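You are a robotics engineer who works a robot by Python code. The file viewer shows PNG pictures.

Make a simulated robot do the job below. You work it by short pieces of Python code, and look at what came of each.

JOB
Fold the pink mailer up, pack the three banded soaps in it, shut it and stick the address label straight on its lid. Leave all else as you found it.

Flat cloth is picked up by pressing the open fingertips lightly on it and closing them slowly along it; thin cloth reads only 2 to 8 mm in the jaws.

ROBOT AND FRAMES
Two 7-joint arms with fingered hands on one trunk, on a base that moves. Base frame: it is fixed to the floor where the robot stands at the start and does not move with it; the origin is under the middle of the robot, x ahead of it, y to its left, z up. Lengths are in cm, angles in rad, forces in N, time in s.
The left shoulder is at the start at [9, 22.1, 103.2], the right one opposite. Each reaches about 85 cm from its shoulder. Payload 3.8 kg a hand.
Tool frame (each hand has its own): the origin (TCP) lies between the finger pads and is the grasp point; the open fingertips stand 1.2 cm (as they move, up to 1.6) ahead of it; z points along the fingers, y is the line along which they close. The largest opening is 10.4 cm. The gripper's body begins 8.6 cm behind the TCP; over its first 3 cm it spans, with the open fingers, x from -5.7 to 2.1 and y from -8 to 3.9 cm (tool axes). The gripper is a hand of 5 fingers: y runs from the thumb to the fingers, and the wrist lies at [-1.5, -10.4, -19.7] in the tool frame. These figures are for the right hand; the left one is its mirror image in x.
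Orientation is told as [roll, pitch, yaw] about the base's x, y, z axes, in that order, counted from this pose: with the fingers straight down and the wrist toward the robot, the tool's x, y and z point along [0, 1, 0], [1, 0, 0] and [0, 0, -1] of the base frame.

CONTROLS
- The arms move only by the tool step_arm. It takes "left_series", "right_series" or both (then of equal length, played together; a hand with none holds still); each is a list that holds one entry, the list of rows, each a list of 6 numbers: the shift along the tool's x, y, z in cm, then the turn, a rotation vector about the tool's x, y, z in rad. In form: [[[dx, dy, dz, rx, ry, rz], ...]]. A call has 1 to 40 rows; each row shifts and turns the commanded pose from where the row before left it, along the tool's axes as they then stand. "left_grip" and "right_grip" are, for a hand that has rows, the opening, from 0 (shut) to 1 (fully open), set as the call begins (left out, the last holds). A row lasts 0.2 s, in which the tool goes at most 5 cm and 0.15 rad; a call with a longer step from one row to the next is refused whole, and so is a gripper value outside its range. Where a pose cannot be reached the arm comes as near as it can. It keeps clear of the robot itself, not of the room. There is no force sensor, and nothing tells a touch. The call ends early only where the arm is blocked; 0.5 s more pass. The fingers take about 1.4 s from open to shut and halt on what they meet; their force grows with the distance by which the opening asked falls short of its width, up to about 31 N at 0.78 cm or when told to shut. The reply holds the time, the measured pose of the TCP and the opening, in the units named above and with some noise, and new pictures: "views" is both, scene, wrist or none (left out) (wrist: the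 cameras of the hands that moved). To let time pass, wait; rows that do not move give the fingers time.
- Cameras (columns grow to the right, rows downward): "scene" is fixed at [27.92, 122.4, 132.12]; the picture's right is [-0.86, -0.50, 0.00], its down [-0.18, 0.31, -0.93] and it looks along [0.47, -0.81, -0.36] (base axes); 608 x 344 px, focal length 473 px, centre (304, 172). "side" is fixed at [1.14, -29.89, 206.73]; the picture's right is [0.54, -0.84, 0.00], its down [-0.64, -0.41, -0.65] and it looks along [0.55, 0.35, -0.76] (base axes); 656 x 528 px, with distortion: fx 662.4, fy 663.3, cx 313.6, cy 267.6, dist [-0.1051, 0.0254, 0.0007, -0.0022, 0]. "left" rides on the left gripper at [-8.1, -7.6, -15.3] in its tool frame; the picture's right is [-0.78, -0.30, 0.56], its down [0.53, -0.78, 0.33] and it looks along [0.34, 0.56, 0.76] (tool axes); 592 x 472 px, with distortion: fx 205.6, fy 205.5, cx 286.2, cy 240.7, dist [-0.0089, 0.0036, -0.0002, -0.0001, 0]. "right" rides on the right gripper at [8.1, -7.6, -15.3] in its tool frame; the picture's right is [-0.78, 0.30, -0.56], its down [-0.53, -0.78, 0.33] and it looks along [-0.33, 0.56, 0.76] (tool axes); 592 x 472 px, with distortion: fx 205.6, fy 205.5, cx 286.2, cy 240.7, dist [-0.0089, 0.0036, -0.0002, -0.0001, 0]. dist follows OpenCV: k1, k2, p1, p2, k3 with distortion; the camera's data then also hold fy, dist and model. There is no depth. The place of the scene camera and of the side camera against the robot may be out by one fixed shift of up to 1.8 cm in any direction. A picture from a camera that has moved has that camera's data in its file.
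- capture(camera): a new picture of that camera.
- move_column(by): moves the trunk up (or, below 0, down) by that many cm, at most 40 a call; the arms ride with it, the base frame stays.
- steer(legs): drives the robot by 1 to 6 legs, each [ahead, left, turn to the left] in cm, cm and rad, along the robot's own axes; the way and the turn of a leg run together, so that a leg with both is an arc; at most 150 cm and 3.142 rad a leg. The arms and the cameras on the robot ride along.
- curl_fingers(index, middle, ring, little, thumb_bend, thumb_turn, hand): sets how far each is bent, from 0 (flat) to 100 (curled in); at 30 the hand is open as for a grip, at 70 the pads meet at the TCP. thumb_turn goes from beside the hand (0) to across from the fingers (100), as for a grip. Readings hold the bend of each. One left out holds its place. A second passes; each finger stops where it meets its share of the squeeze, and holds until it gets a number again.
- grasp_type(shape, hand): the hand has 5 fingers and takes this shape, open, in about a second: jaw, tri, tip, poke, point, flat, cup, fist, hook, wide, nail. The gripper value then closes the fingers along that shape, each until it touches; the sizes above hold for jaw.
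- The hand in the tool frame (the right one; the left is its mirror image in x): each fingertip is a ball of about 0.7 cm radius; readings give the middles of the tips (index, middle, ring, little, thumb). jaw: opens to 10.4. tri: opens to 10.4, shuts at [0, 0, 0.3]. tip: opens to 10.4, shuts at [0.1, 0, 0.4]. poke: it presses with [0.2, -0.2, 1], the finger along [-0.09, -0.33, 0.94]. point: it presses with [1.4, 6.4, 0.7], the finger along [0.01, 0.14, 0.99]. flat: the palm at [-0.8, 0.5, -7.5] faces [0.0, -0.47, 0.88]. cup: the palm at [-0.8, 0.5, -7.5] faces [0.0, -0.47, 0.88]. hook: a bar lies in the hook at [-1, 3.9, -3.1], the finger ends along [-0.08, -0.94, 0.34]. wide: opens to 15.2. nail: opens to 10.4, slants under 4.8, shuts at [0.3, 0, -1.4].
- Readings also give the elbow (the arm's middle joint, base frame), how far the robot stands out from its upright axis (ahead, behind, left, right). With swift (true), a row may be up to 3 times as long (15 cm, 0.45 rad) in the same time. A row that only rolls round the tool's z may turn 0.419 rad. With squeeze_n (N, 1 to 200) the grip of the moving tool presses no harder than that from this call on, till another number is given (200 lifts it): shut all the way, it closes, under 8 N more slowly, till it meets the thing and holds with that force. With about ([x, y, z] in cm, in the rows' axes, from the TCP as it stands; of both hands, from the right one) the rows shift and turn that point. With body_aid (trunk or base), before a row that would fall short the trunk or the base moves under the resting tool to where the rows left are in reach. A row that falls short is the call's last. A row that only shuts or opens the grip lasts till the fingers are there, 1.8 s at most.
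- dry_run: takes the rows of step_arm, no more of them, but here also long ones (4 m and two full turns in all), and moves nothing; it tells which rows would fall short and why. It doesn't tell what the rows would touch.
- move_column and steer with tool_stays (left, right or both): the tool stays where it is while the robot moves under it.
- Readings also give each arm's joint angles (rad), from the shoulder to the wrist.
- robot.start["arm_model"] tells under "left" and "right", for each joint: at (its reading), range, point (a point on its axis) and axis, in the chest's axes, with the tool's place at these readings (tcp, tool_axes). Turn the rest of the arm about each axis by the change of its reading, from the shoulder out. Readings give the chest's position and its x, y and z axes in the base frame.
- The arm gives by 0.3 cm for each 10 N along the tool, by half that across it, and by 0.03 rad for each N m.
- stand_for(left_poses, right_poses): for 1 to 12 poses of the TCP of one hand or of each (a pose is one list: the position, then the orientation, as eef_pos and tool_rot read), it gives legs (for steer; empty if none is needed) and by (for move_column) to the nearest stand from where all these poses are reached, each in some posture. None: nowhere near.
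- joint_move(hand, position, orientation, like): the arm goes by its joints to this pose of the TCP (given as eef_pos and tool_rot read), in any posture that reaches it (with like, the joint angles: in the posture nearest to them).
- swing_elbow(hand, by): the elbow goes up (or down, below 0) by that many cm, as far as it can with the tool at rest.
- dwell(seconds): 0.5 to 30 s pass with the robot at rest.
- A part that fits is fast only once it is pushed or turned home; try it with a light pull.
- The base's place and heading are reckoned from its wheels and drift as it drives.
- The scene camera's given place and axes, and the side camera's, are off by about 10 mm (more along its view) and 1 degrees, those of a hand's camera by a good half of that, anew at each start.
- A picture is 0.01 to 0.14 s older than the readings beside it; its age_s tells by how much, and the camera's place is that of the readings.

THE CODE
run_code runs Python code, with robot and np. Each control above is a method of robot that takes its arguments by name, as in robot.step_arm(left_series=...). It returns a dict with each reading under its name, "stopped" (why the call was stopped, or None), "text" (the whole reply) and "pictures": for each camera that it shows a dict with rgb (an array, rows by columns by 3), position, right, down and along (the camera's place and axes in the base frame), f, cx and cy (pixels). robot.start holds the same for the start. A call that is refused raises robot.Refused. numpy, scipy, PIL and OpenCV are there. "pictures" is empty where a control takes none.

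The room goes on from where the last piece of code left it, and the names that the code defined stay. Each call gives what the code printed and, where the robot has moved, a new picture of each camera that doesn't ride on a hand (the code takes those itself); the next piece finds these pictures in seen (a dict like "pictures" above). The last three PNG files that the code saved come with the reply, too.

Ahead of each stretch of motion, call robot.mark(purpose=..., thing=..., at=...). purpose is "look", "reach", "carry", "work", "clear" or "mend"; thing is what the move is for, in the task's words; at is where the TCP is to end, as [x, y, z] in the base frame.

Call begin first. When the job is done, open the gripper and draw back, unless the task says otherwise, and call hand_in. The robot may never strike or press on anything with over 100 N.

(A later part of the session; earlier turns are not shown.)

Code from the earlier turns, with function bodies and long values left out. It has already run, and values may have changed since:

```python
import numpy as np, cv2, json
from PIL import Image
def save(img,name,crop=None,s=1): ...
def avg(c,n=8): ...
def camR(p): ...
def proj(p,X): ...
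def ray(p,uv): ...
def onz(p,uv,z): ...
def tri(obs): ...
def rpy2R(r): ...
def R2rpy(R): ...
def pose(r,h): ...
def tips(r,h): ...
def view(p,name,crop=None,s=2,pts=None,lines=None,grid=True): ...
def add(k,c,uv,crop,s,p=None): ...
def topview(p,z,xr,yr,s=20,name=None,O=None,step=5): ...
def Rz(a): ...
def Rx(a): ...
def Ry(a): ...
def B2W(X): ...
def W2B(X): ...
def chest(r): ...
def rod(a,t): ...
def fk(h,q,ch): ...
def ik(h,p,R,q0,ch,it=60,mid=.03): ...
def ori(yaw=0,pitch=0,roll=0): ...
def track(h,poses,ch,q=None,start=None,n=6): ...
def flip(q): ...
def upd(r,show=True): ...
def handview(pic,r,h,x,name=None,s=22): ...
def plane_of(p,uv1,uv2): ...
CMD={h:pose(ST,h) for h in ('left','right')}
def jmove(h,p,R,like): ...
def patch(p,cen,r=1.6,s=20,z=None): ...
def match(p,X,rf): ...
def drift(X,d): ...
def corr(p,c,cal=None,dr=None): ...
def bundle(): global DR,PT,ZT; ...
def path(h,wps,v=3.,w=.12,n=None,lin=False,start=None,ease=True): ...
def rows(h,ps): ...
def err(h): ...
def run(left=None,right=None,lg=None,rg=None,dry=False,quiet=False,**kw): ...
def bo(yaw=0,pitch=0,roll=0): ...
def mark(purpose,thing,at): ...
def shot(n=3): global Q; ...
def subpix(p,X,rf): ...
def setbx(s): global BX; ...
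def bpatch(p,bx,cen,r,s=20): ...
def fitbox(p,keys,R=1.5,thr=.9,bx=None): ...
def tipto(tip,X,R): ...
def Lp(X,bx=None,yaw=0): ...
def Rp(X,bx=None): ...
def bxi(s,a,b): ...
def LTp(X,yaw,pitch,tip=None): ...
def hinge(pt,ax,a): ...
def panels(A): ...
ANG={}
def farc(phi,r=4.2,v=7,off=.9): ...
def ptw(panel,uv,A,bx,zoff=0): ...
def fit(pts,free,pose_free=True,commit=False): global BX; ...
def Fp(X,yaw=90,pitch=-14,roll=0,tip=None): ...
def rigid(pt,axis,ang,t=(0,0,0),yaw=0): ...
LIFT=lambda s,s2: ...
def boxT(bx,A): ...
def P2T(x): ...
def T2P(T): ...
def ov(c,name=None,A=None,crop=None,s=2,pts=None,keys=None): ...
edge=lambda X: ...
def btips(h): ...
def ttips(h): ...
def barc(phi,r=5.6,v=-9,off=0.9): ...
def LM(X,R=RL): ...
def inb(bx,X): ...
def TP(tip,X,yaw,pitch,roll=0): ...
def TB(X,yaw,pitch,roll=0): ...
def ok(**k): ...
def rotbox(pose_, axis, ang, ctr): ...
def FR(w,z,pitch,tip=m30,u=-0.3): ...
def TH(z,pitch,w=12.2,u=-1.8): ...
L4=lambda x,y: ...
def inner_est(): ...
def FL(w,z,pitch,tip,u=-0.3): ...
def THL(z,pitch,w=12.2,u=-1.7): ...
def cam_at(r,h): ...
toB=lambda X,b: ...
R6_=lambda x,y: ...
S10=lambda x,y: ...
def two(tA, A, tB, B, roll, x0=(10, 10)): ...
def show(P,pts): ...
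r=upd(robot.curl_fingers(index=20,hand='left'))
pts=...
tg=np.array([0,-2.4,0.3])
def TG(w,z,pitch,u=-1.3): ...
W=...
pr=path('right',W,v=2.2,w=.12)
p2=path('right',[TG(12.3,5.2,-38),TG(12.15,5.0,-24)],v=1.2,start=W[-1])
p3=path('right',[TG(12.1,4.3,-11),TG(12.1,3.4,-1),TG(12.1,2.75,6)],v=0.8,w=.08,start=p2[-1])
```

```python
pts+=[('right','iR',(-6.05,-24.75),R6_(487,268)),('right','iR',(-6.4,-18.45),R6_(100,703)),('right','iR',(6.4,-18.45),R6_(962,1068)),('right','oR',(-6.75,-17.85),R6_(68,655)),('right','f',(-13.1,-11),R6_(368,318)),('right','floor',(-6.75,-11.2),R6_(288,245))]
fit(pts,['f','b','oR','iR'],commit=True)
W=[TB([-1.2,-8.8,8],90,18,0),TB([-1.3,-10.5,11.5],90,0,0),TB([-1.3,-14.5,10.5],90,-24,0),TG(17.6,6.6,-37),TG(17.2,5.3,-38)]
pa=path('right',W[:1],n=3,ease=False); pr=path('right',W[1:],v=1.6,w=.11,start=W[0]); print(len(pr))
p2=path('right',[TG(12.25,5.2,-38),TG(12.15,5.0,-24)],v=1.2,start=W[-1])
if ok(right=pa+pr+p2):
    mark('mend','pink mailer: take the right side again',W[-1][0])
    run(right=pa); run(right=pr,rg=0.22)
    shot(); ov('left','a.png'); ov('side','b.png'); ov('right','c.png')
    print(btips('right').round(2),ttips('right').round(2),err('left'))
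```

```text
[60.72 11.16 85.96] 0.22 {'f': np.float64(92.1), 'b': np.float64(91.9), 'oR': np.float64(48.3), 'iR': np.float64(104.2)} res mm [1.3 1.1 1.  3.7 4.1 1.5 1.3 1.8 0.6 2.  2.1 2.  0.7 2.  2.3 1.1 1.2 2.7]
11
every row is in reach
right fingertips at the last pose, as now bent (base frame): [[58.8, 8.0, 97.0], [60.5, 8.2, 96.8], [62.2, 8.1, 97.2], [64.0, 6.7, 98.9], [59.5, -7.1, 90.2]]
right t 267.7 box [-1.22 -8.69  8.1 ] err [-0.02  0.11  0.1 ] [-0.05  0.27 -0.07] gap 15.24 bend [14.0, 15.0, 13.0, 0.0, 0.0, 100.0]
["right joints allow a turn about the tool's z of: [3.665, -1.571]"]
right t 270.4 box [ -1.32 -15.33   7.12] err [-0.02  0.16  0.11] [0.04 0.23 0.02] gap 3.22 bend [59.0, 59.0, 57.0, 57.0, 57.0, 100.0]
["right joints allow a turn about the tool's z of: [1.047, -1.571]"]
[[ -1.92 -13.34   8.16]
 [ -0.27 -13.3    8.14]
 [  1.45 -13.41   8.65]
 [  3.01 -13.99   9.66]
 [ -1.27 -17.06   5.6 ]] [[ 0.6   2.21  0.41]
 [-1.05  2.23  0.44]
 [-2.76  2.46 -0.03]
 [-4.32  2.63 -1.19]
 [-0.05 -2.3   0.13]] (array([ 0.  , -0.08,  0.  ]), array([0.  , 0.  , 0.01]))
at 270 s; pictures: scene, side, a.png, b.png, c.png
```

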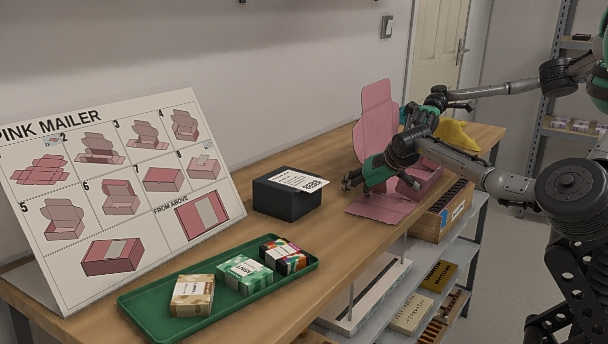

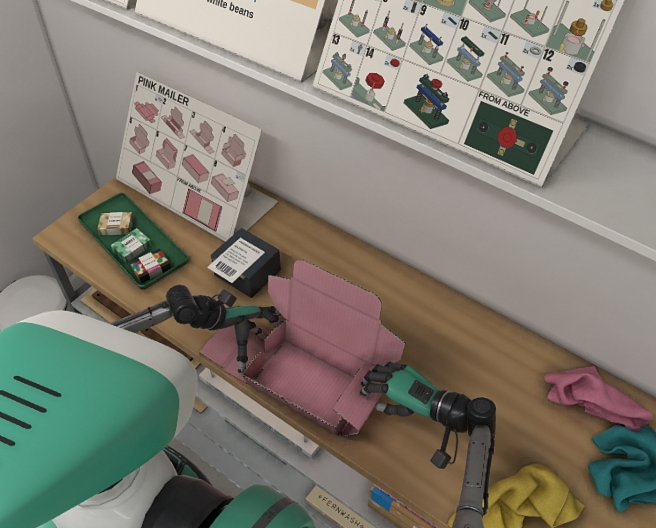

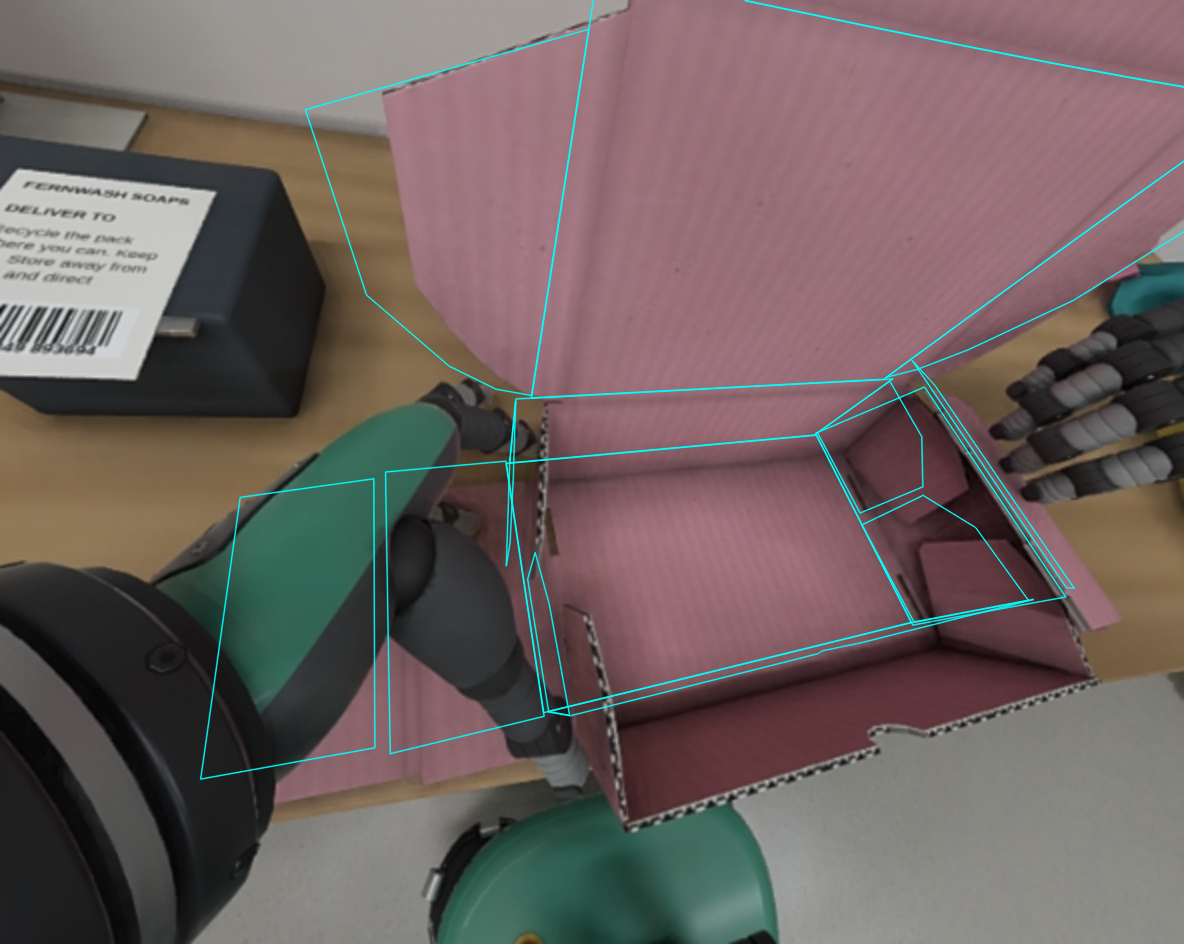

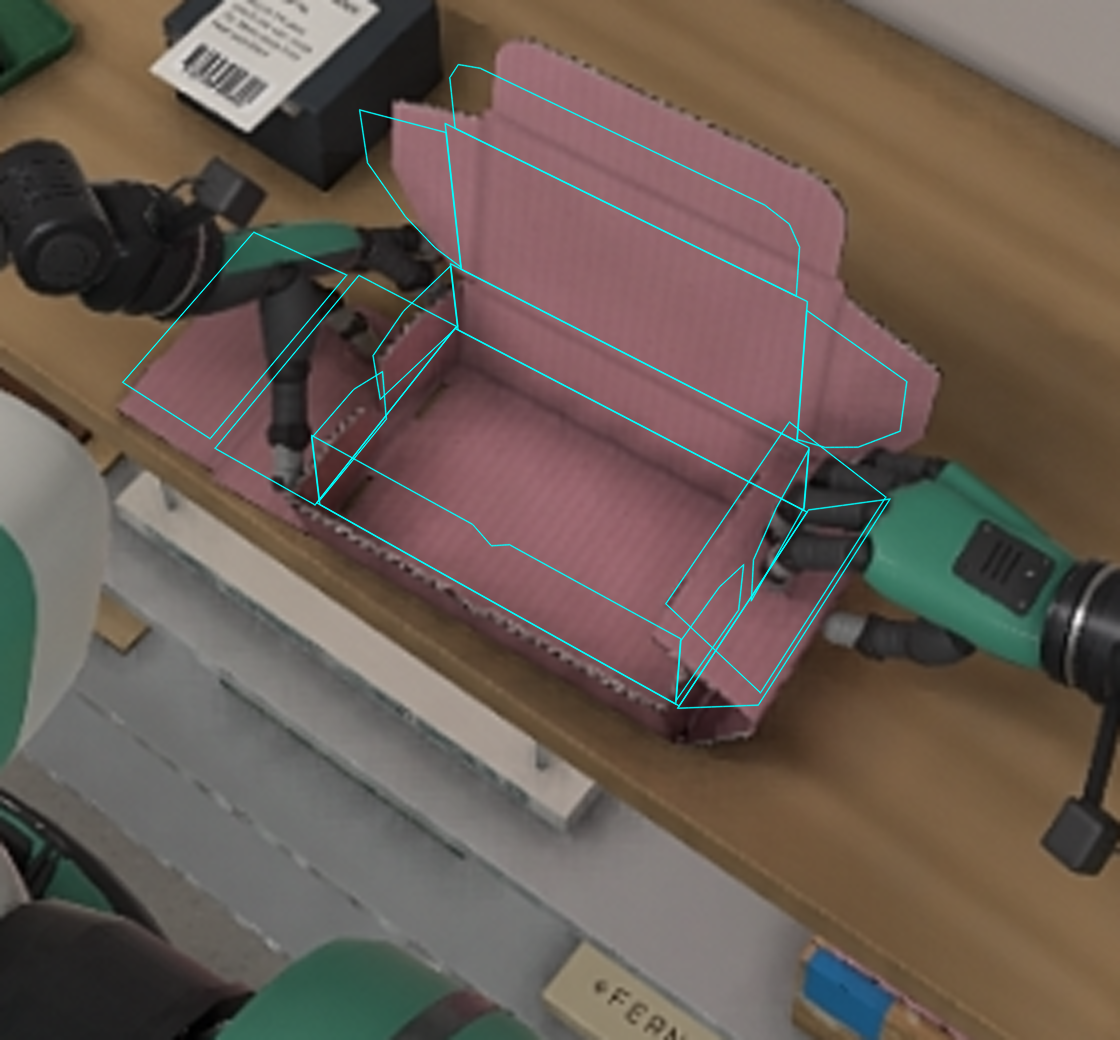

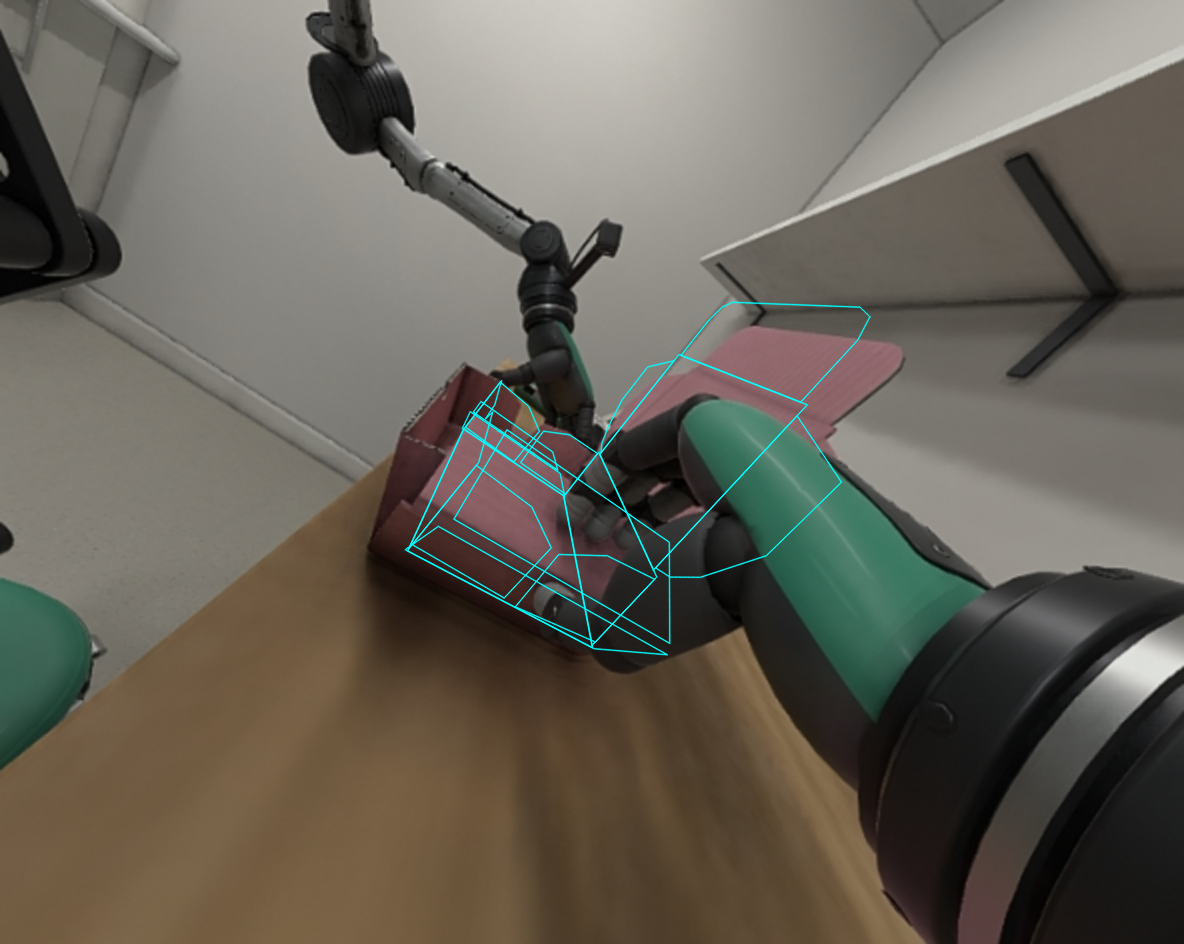

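```python
pts=[('side','iL',(-6.05,24.75),(117,408)),('side','dL',(23.4,15.8),(392,101)),('side','dR',(23.4,-15.8),(939,374)),('side','oR',(-6.75,-17.85),(752,738)),('side','f',(-13.1,11),(297,508)),('side','floor',(-6.75,-11.3),(680,742)),('side','iR',(-6.05,-24.75),(652,637)),('side','floor',(3.5,10.67),(433,398)),
('left','floor',(3.5,10.67),(551,532)),('left','dL',(23.4,15.8),(384,94)),('left','f',(-13.1,-11),(1097,682)),('left','f',(-13.1,11),(629,828)),('left','b',(13.1,11),(546,402)),('left','floor',(-3.5,-10.67),(908,596)),('left','oL',(-6.75,17.85),(423,785)),
('right','floor',(-6.75,-11.2),(370,550)),('right','f',(-13.1,-11),(402,433)),('right','f',(-13.1,11),(466,365))]
fit(pts,['f','b','oR','iR'],commit=True)
print(btips('left').round(2),ttips('left').round(2),btips('right').round(2))
wiL=np.array([-0.6,8.24,-1.38]); wtL=np.array([0.0,-8.28,-1.53])
chk=[wiL,(1.16,8.29,-1.29),(2.86,8.4,-1.64),(4.68,7.85,-3.85),(-0.6,7.55,-3.2),(-0.7,5.7,-4.9),(5.8,2,-7),(-8.1,-7.6,-15.3)]
S0,x=two(wtL,[-9.3,9.2,9.3],wiL,[6.3,14.3,6.3],-34); print(x); show(S0,chk)
S1,x=two(wtL,[-9.0,8.5,6.55],wiL,[6.6,13.4,4.2],-35); print(x); show(S1,chk)
S2,x=two(wtL,[-7.1,8.5,6.75],wiL,[8.6,12.9,4.2],-35); print(x); show(S2,chk)
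S3,x=two(wtL,[-7.1,8.5,6.75],wiL,[9.1,9.7,4.1],-35); print(x); show(S3,chk)
ov('side','a.png')
```

```text
[59.19  9.9  85.96] -0.18 {'f': np.float64(73.7), 'b': np.float64(82.3), 'oR': np.float64(53.6), 'iR': np.float64(108.8)} res mm [4.  1.9 1.5 1.6 4.8 1.7 0.1 1.6 1.2 2.2 2.4 2.3 1.  0.9 1.  1.6 0.8 3.5]
[[ 7.49 11.45  2.89]
 [11.27 13.83  2.47]
 [10.09 15.69  1.57]
 [ 4.07 15.2   1.24]
 [-6.72 12.39  4.97]] [[-0.15  6.71 -0.19]
 [ 1.15 10.66 -1.87]
 [ 3.32  9.83 -2.36]
 [ 4.32  3.98 -1.2 ]
 [ 1.88 -7.52 -0.95]] [[ -0.3  -12.09   8.16]
 [  1.35 -12.05   8.14]
 [  3.06 -12.14   8.65]
 [  4.63 -12.71   9.66]
 [  0.37 -15.81   5.6 ]]
[20.15 11.1 ]
   [[6.2, 14.3, 6.3], [5.5, 15.5, 5.3], [5.0, 17.0, 4.6], [3.7, 19.5, 5.5], [5.4, 15.1, 7.9], [3.7, 15.4, 9.7], [-2.3, 20.1, 8.6], [-6.1, 11.4, 24.8]]
[19.46  8.95]
   [[6.6, 13.4, 4.2], [6.0, 14.7, 3.1], [5.5, 16.2, 2.4], [4.2, 18.6, 3.3], [5.8, 14.2, 5.8], [4.0, 14.5, 7.5], [-1.9, 19.4, 6.1], [-6.5, 10.7, 22.2]]
[17.68  9.66]
   [[8.6, 12.9, 4.2], [8.1, 14.2, 3.1], [7.6, 15.7, 2.4], [6.4, 18.2, 3.3], [7.9, 13.8, 5.8], [6.1, 14.1, 7.5], [0.3, 19.2, 6.2], [-4.3, 10.7, 22.3]]
[ 6.26 10.04]
   [[9.2, 9.7, 4.1], [8.9, 11.1, 3.0], [8.7, 12.7, 2.3], [8.0, 15.4, 3.2], [8.6, 10.7, 5.7], [7.0, 11.4, 7.4], [2.3, 17.5, 6.1], [-3.8, 10.1, 22.3]]
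at 270 s; pictures: a.png
```

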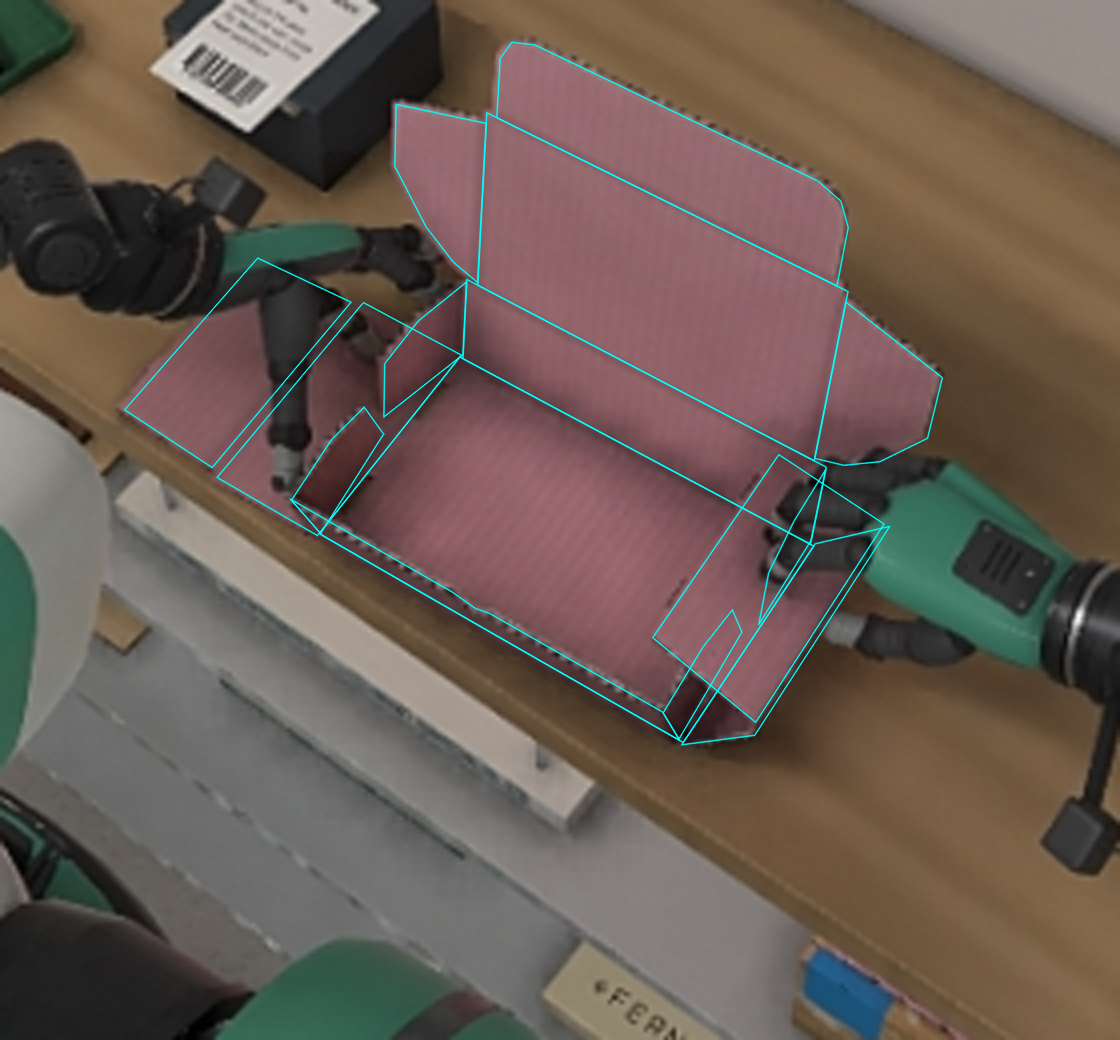

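```python
S0,x=two(wtL,[-9.2,8.8,8.8],wiL,[6.4,13.8,6.0],-46); print(x); show(S0,chk)
p,R=CMD['left']; Lb=(p+np.array([-0.5,2.2,2.5]),R)
Rp=TB([-1,-2.3,0.72],90,-3.5,0)
W=[TG(16.9,8.8,-32,u=-0.2),TB([-0.7,-11,12],90,-15,0),TB([-1,-4.2,10.8],90,-4,0),TB([-1,-2.3,5],90,-3.5,0),TB([-1,-2.3,1.6],90,-3.5,0)]
pr=path('right',W,v=2.6,w=.12)+[Rp]; print(len(pr))
pl1=path('left',[Lb],n=3,ease=False); pl2=path('left',[S0],n=8,start=Lb)
if ok(left=pl1+pl2,right=pr):
    mark('mend','pink mailer: stand the front and back walls up again',S0[0])
    run(left=pl1,right=pr[:3]); run(left=pl2,right=pr[3:],lg=1.0)
    shot(); ov('left','a.png'); ov('side','b.png'); ov('right','c.png')
    print(btips('left').round(2),ttips('left').round(2),btips('right').round(2))
```

```text
[19.62 10.84]
   [[6.3, 13.8, 6.0], [5.7, 14.8, 4.7], [5.2, 16.1, 3.7], [3.8, 18.6, 4.0], [5.5, 14.9, 7.4], [3.6, 15.4, 9.0], [-2.4, 19.7, 6.5], [-7.3, 14.0, 23.8]]
13
every row is in reach
left fingertips at the last pose, as now bent (base frame): [[64.2, 22.7, 91.1], [67.0, 25.9, 90.6], [65.5, 27.4, 89.6], [59.9, 25.2, 89.1], [50.1, 19.8, 92.8]]
right fingertips at the last pose, as now bent (base frame): [[57.6, 9.9, 86.5], [59.3, 9.9, 86.5], [60.9, 10.2, 86.9], [62.5, 10.2, 88.1], [58.1, 5.4, 86.4]]
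left t 271.5 box [ 0.4  13.27  6.48] err [ 0.02  0.06 -0.02] [0.   0.02 0.3 ] gap 13.01 bend [24.0, 0.0, 0.0, 47.0, 0.0, 100.0]
right t 271.5 box [ -0.51 -14.05  11.34] err [-0.07  0.06  0.04] [-0.16 -0.05 -0.12] gap 3.28 bend [57.0, 57.0, 57.0, 57.0, 57.0, 100.0]
["left joints allow a turn about the tool's z of: [2.443, -2.793]", "right joints allow a turn about the tool's z of: [0.873, -1.92]"]
left t 274.6 box [-1.41 10.62  6.15] err [-0.05  0.2  -0.05] [ 0.07 -0.05  0.09] gap 15.22 bend [14.0, 16.0, 13.0, 0.0, 0.0, 100.0]
right t 274.6 box [-0.89 -2.11  1.63] err [0.11 0.19 0.91] [-0.69  0.   -0.38] gap 3.33 bend [57.0, 57.0, 57.0, 57.0, 57.0, 100.0]
["left joints allow a turn about the tool's z of: [0.524, -2.094]", "right joints allow a turn about the tool's z of: [2.793, -2.094]"]
[[ 6.15 14.1   6.07]
 [ 5.71 15.03  4.68]
 [ 5.17 16.32  3.84]
 [ 3.66 18.76  3.98]
 [-9.41  8.87  8.71]] [[-0.55  8.16 -1.54]
 [ 1.15  8.32 -1.32]
 [ 2.73  8.4  -1.74]
 [ 4.66  7.79 -3.77]
 [ 0.01 -8.46 -1.45]] [[-1.5   0.22  1.43]
 [ 0.25  0.35  1.34]
 [ 1.89  0.33  1.78]
 [ 3.45  0.43  2.95]
 [-1.02 -4.57  1.17]]
at 275 s; pictures: scene, side, a.png, b.png, c.png
```

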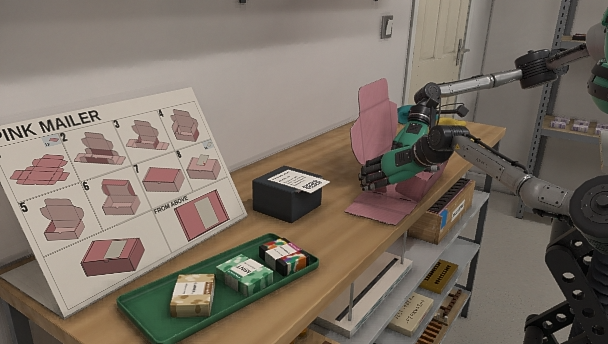

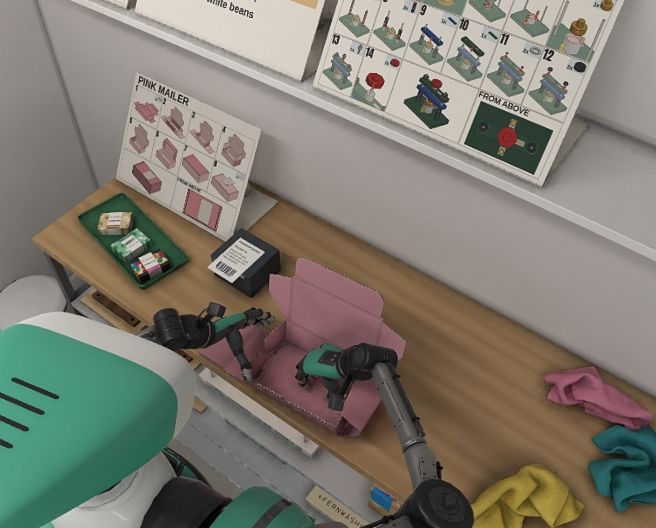

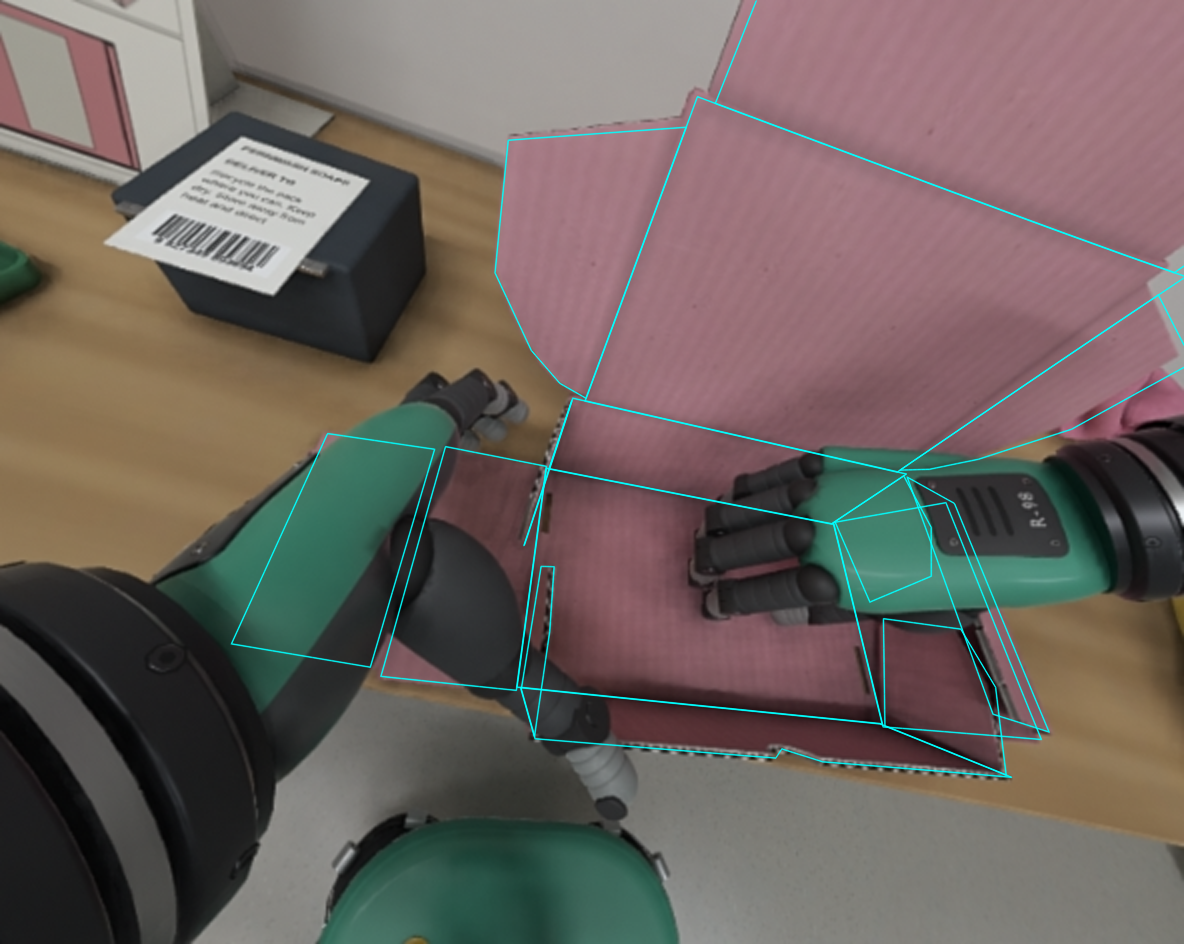

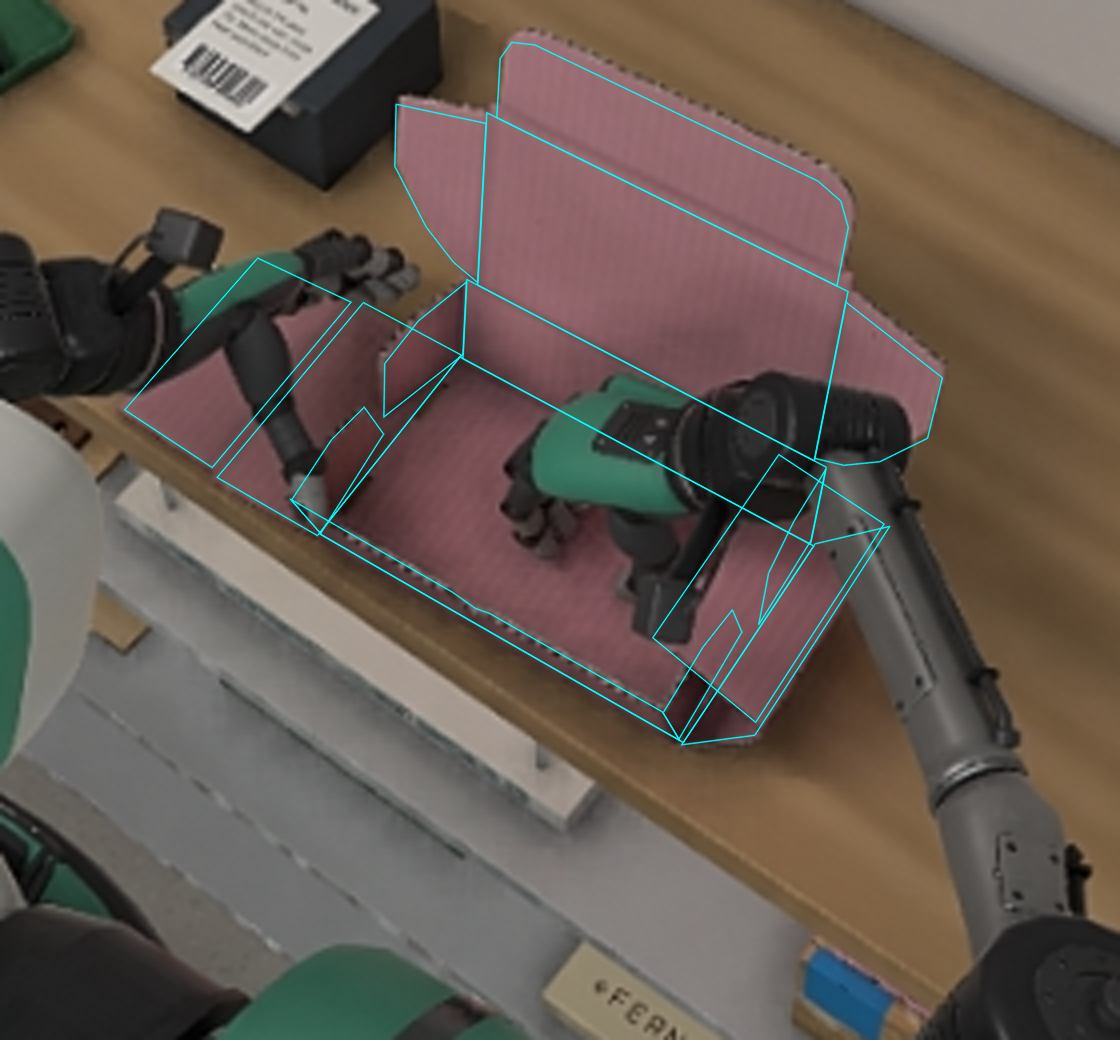

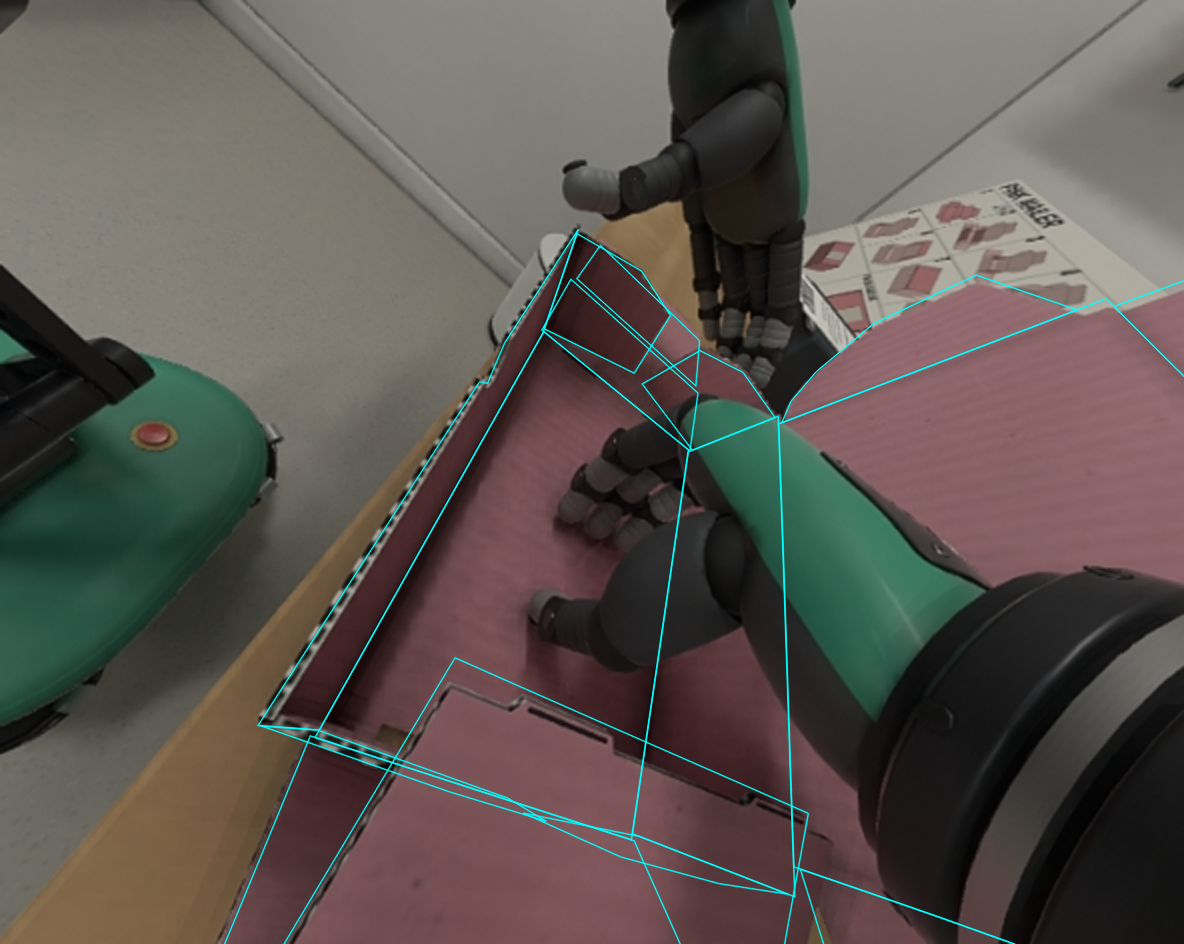

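```python
wtL=np.array([0.0,-8.4,-1.47]); wiL=np.array([-0.58,8.2,-1.47]); chk[0]=wiL
S1,x=two(wtL,[-9.1,8.3,6.6],wiL,[6.6,13.3,4.4],-48); print(x); show(S1,chk)
S2,x=two(wtL,[-7.2,8.3,6.8],wiL,[8.6,12.7,4.4],-48); print(x); show(S2,chk)
p2=path('left',[S1],n=3)+path('left',[S2],n=4,start=S1)
if ok(left=p2):
    run(left=p2)
    shot(); ov('left','a.png'); ov('side','b.png'); view(Q['right'],'c.png',(240,60,440,240),6)
    print(btips('left').round(2),err('right'))
```

```text
[19.02  9.09]
   [[6.6, 13.3, 4.4], [6.1, 14.2, 3.0], [5.6, 15.5, 2.0], [4.2, 18.1, 2.2], [5.7, 14.4, 5.7], [3.8, 14.9, 7.2], [-2.1, 19.2, 4.4], [-7.7, 13.9, 21.6]]
[16.91  9.81]
   [[8.6, 12.7, 4.4], [8.2, 13.7, 3.0], [7.7, 15.0, 2.0], [6.4, 17.6, 2.2], [7.8, 13.8, 5.7], [5.9, 14.5, 7.2], [0.2, 18.9, 4.4], [-5.4, 13.9, 21.7]]
every row is in reach
left fingertips at the last pose, as now bent (base frame): [[67.8, 22.7, 90.3], [67.4, 23.6, 88.9], [67.0, 24.9, 88.0], [65.6, 27.4, 88.1], [52.0, 18.3, 92.7]]
left t 276.5 box [0.86 9.6  4.6 ] err [-0.02 -0.02  0.2 ] [-0.32  0.24  0.15] gap 15.22 bend [14.0, 16.0, 13.0, 0.0, 0.0, 100.0]
["left joints allow a turn about the tool's z of: [0.524, -2.443]"]
[[ 8.55 12.77  4.58]
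 [ 8.18 13.67  3.16]
 [ 7.7  14.95  2.26]
 [ 6.29 17.45  2.28]
 [-7.23  8.37  7.22]] (array([-0.01,  0.24,  0.9 ]), array([-0.01,  0.  , -0.01]))
at 276 s; pictures: scene, side, a.png, b.png, c.png
```

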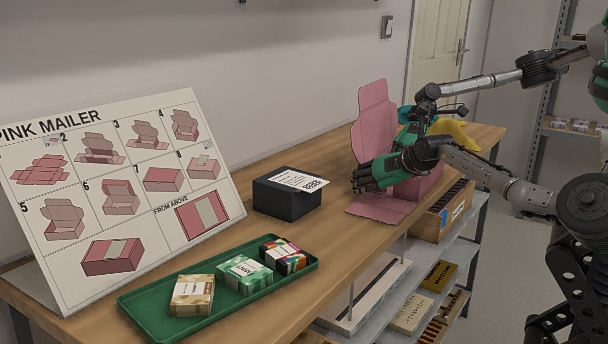

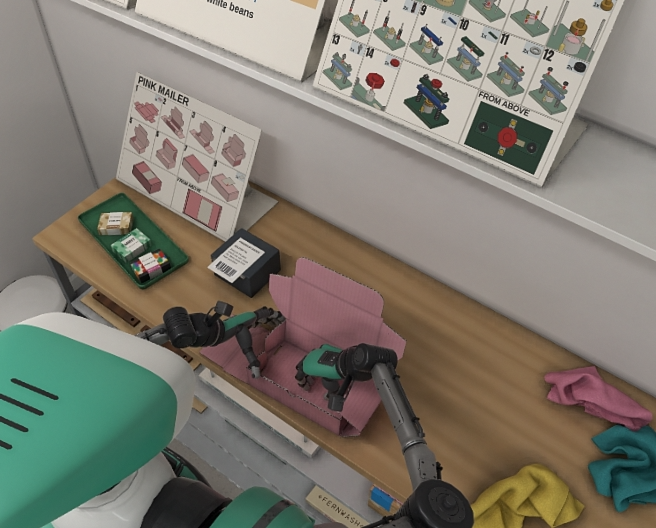

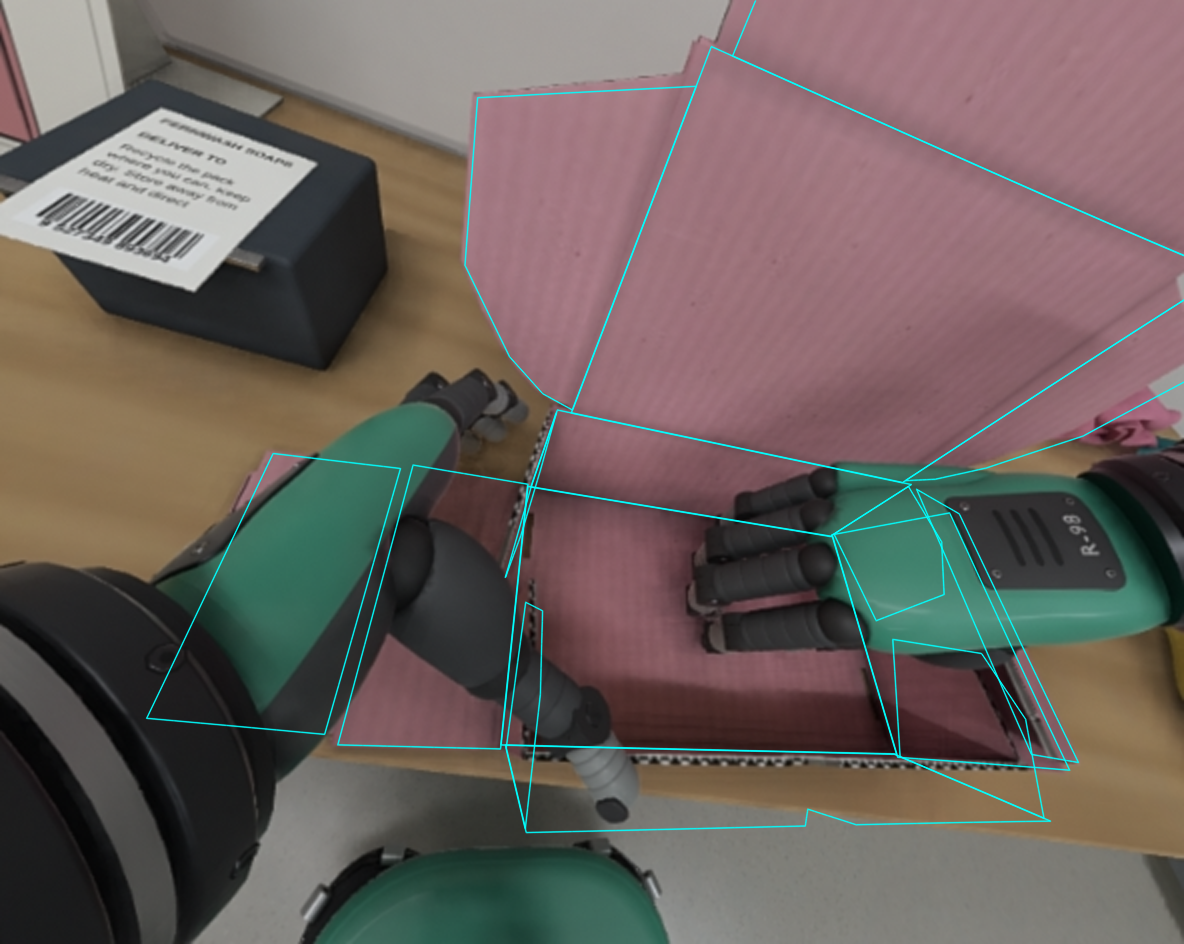

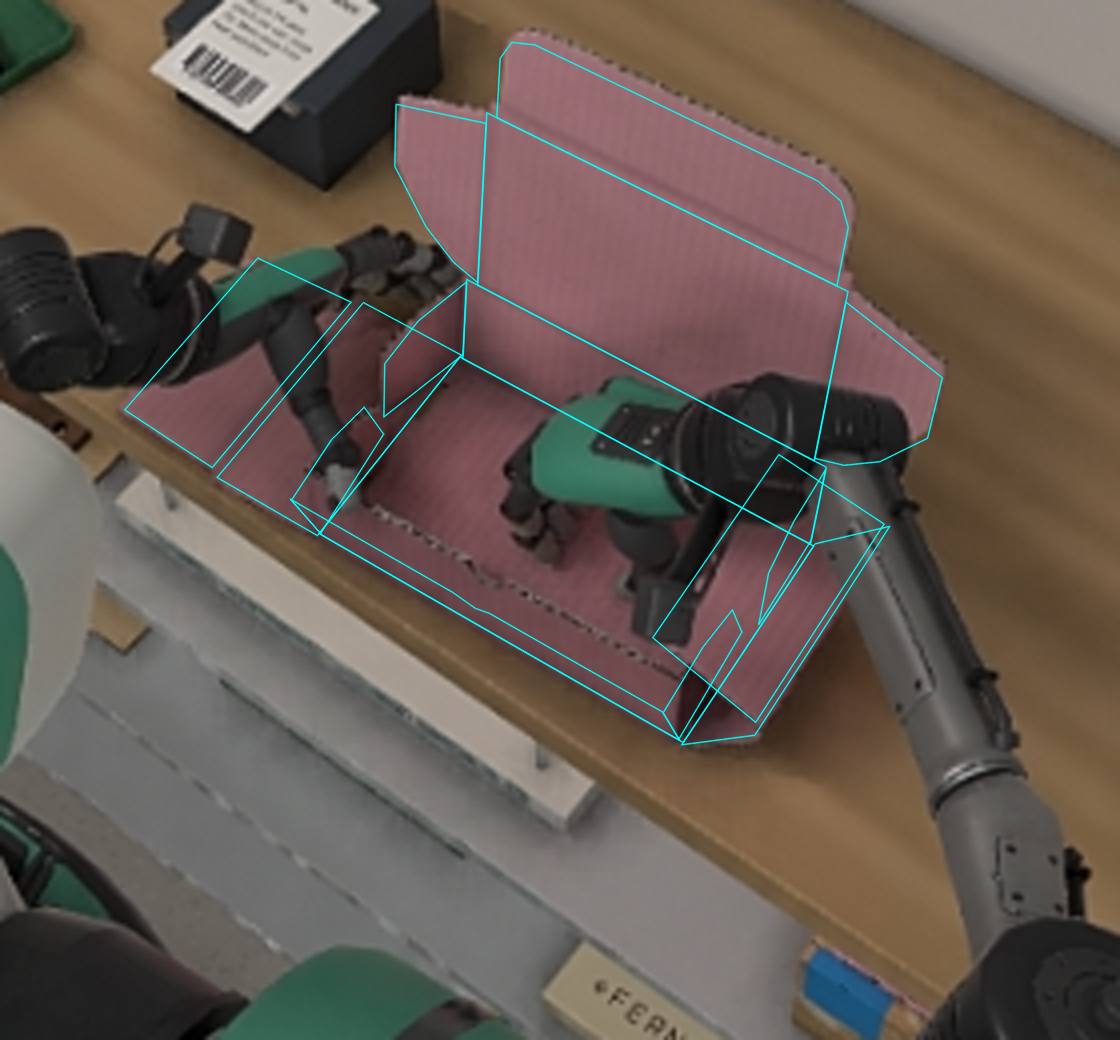

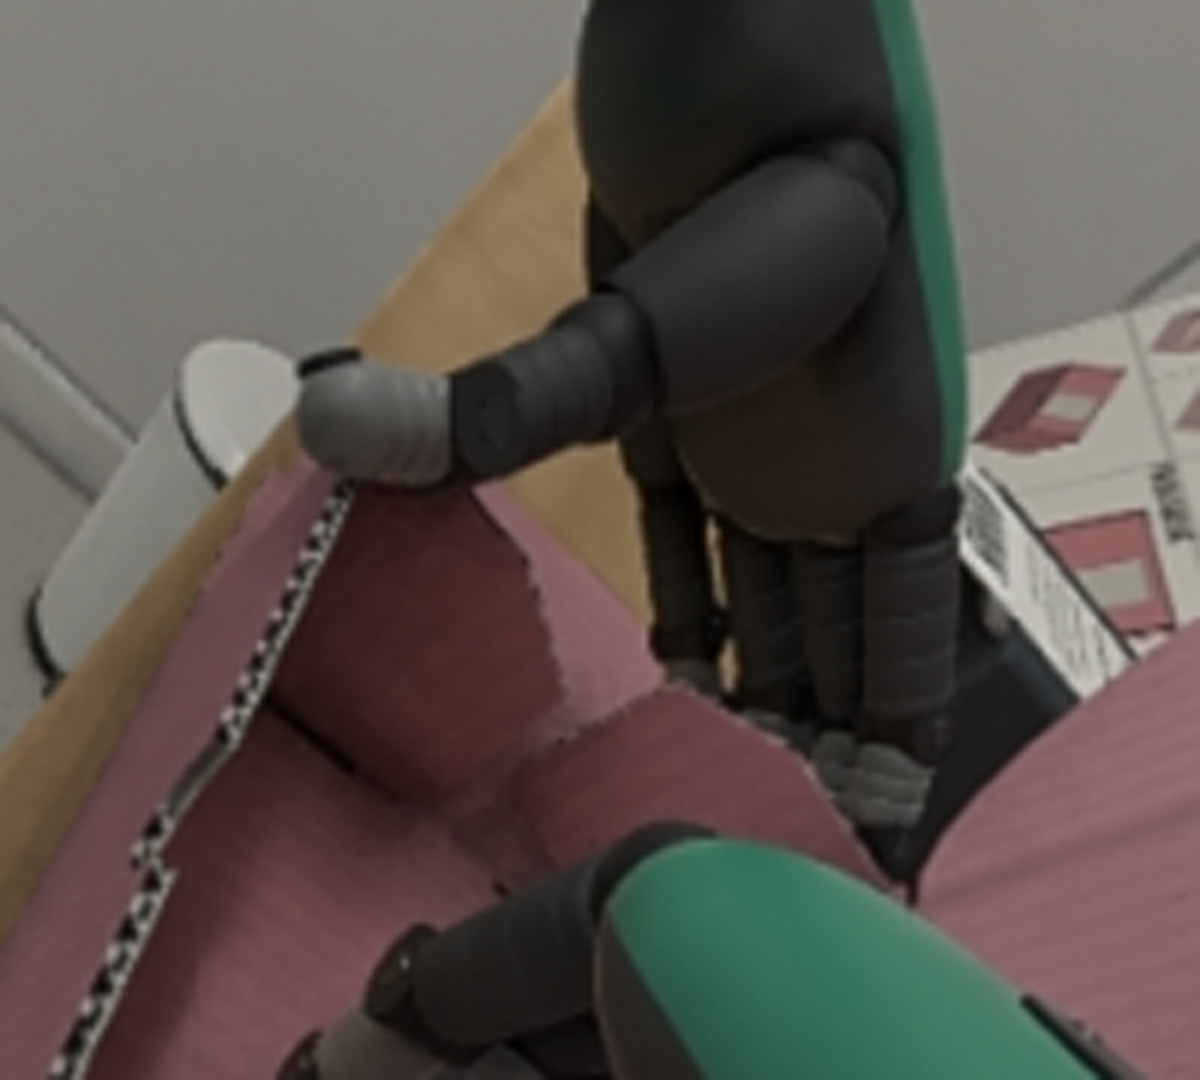

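```python
shot(3)
ANG['f']=88
ov('side','a.png',keys=[]); ov('scene','b.png',keys=[]); 
a=ov('left',None,keys=[]); b=ov('right',None,keys=[])
Image.fromarray(np.concatenate([cv2.resize(a,None,fx=.75,fy=.75),cv2.resize(b,None,fx=.75,fy=.75)],1)).save('c.png')
print(btips('left').round(2),btips('right').round(2),err('left'),err('right'))
```

```text
[[ 8.55 12.77  4.58]
 [ 8.18 13.67  3.16]
 [ 7.7  14.95  2.26]
 [ 6.29 17.45  2.28]
 [-7.23  8.37  7.22]] [[-1.62  0.27  1.42]
 [ 0.13  0.4   1.33]
 [ 1.77  0.38  1.77]
 [ 3.33  0.48  2.93]
 [-1.02 -4.55  1.15]] (array([-0.02, -0.02,  0.2 ]), array([-0.01,  0.  ,  0.  ])) (array([-0.01,  0.24,  0.9 ]), array([-0.01,  0.  , -0.01]))
at 276 s; pictures: a.png, b.png, c.png
```

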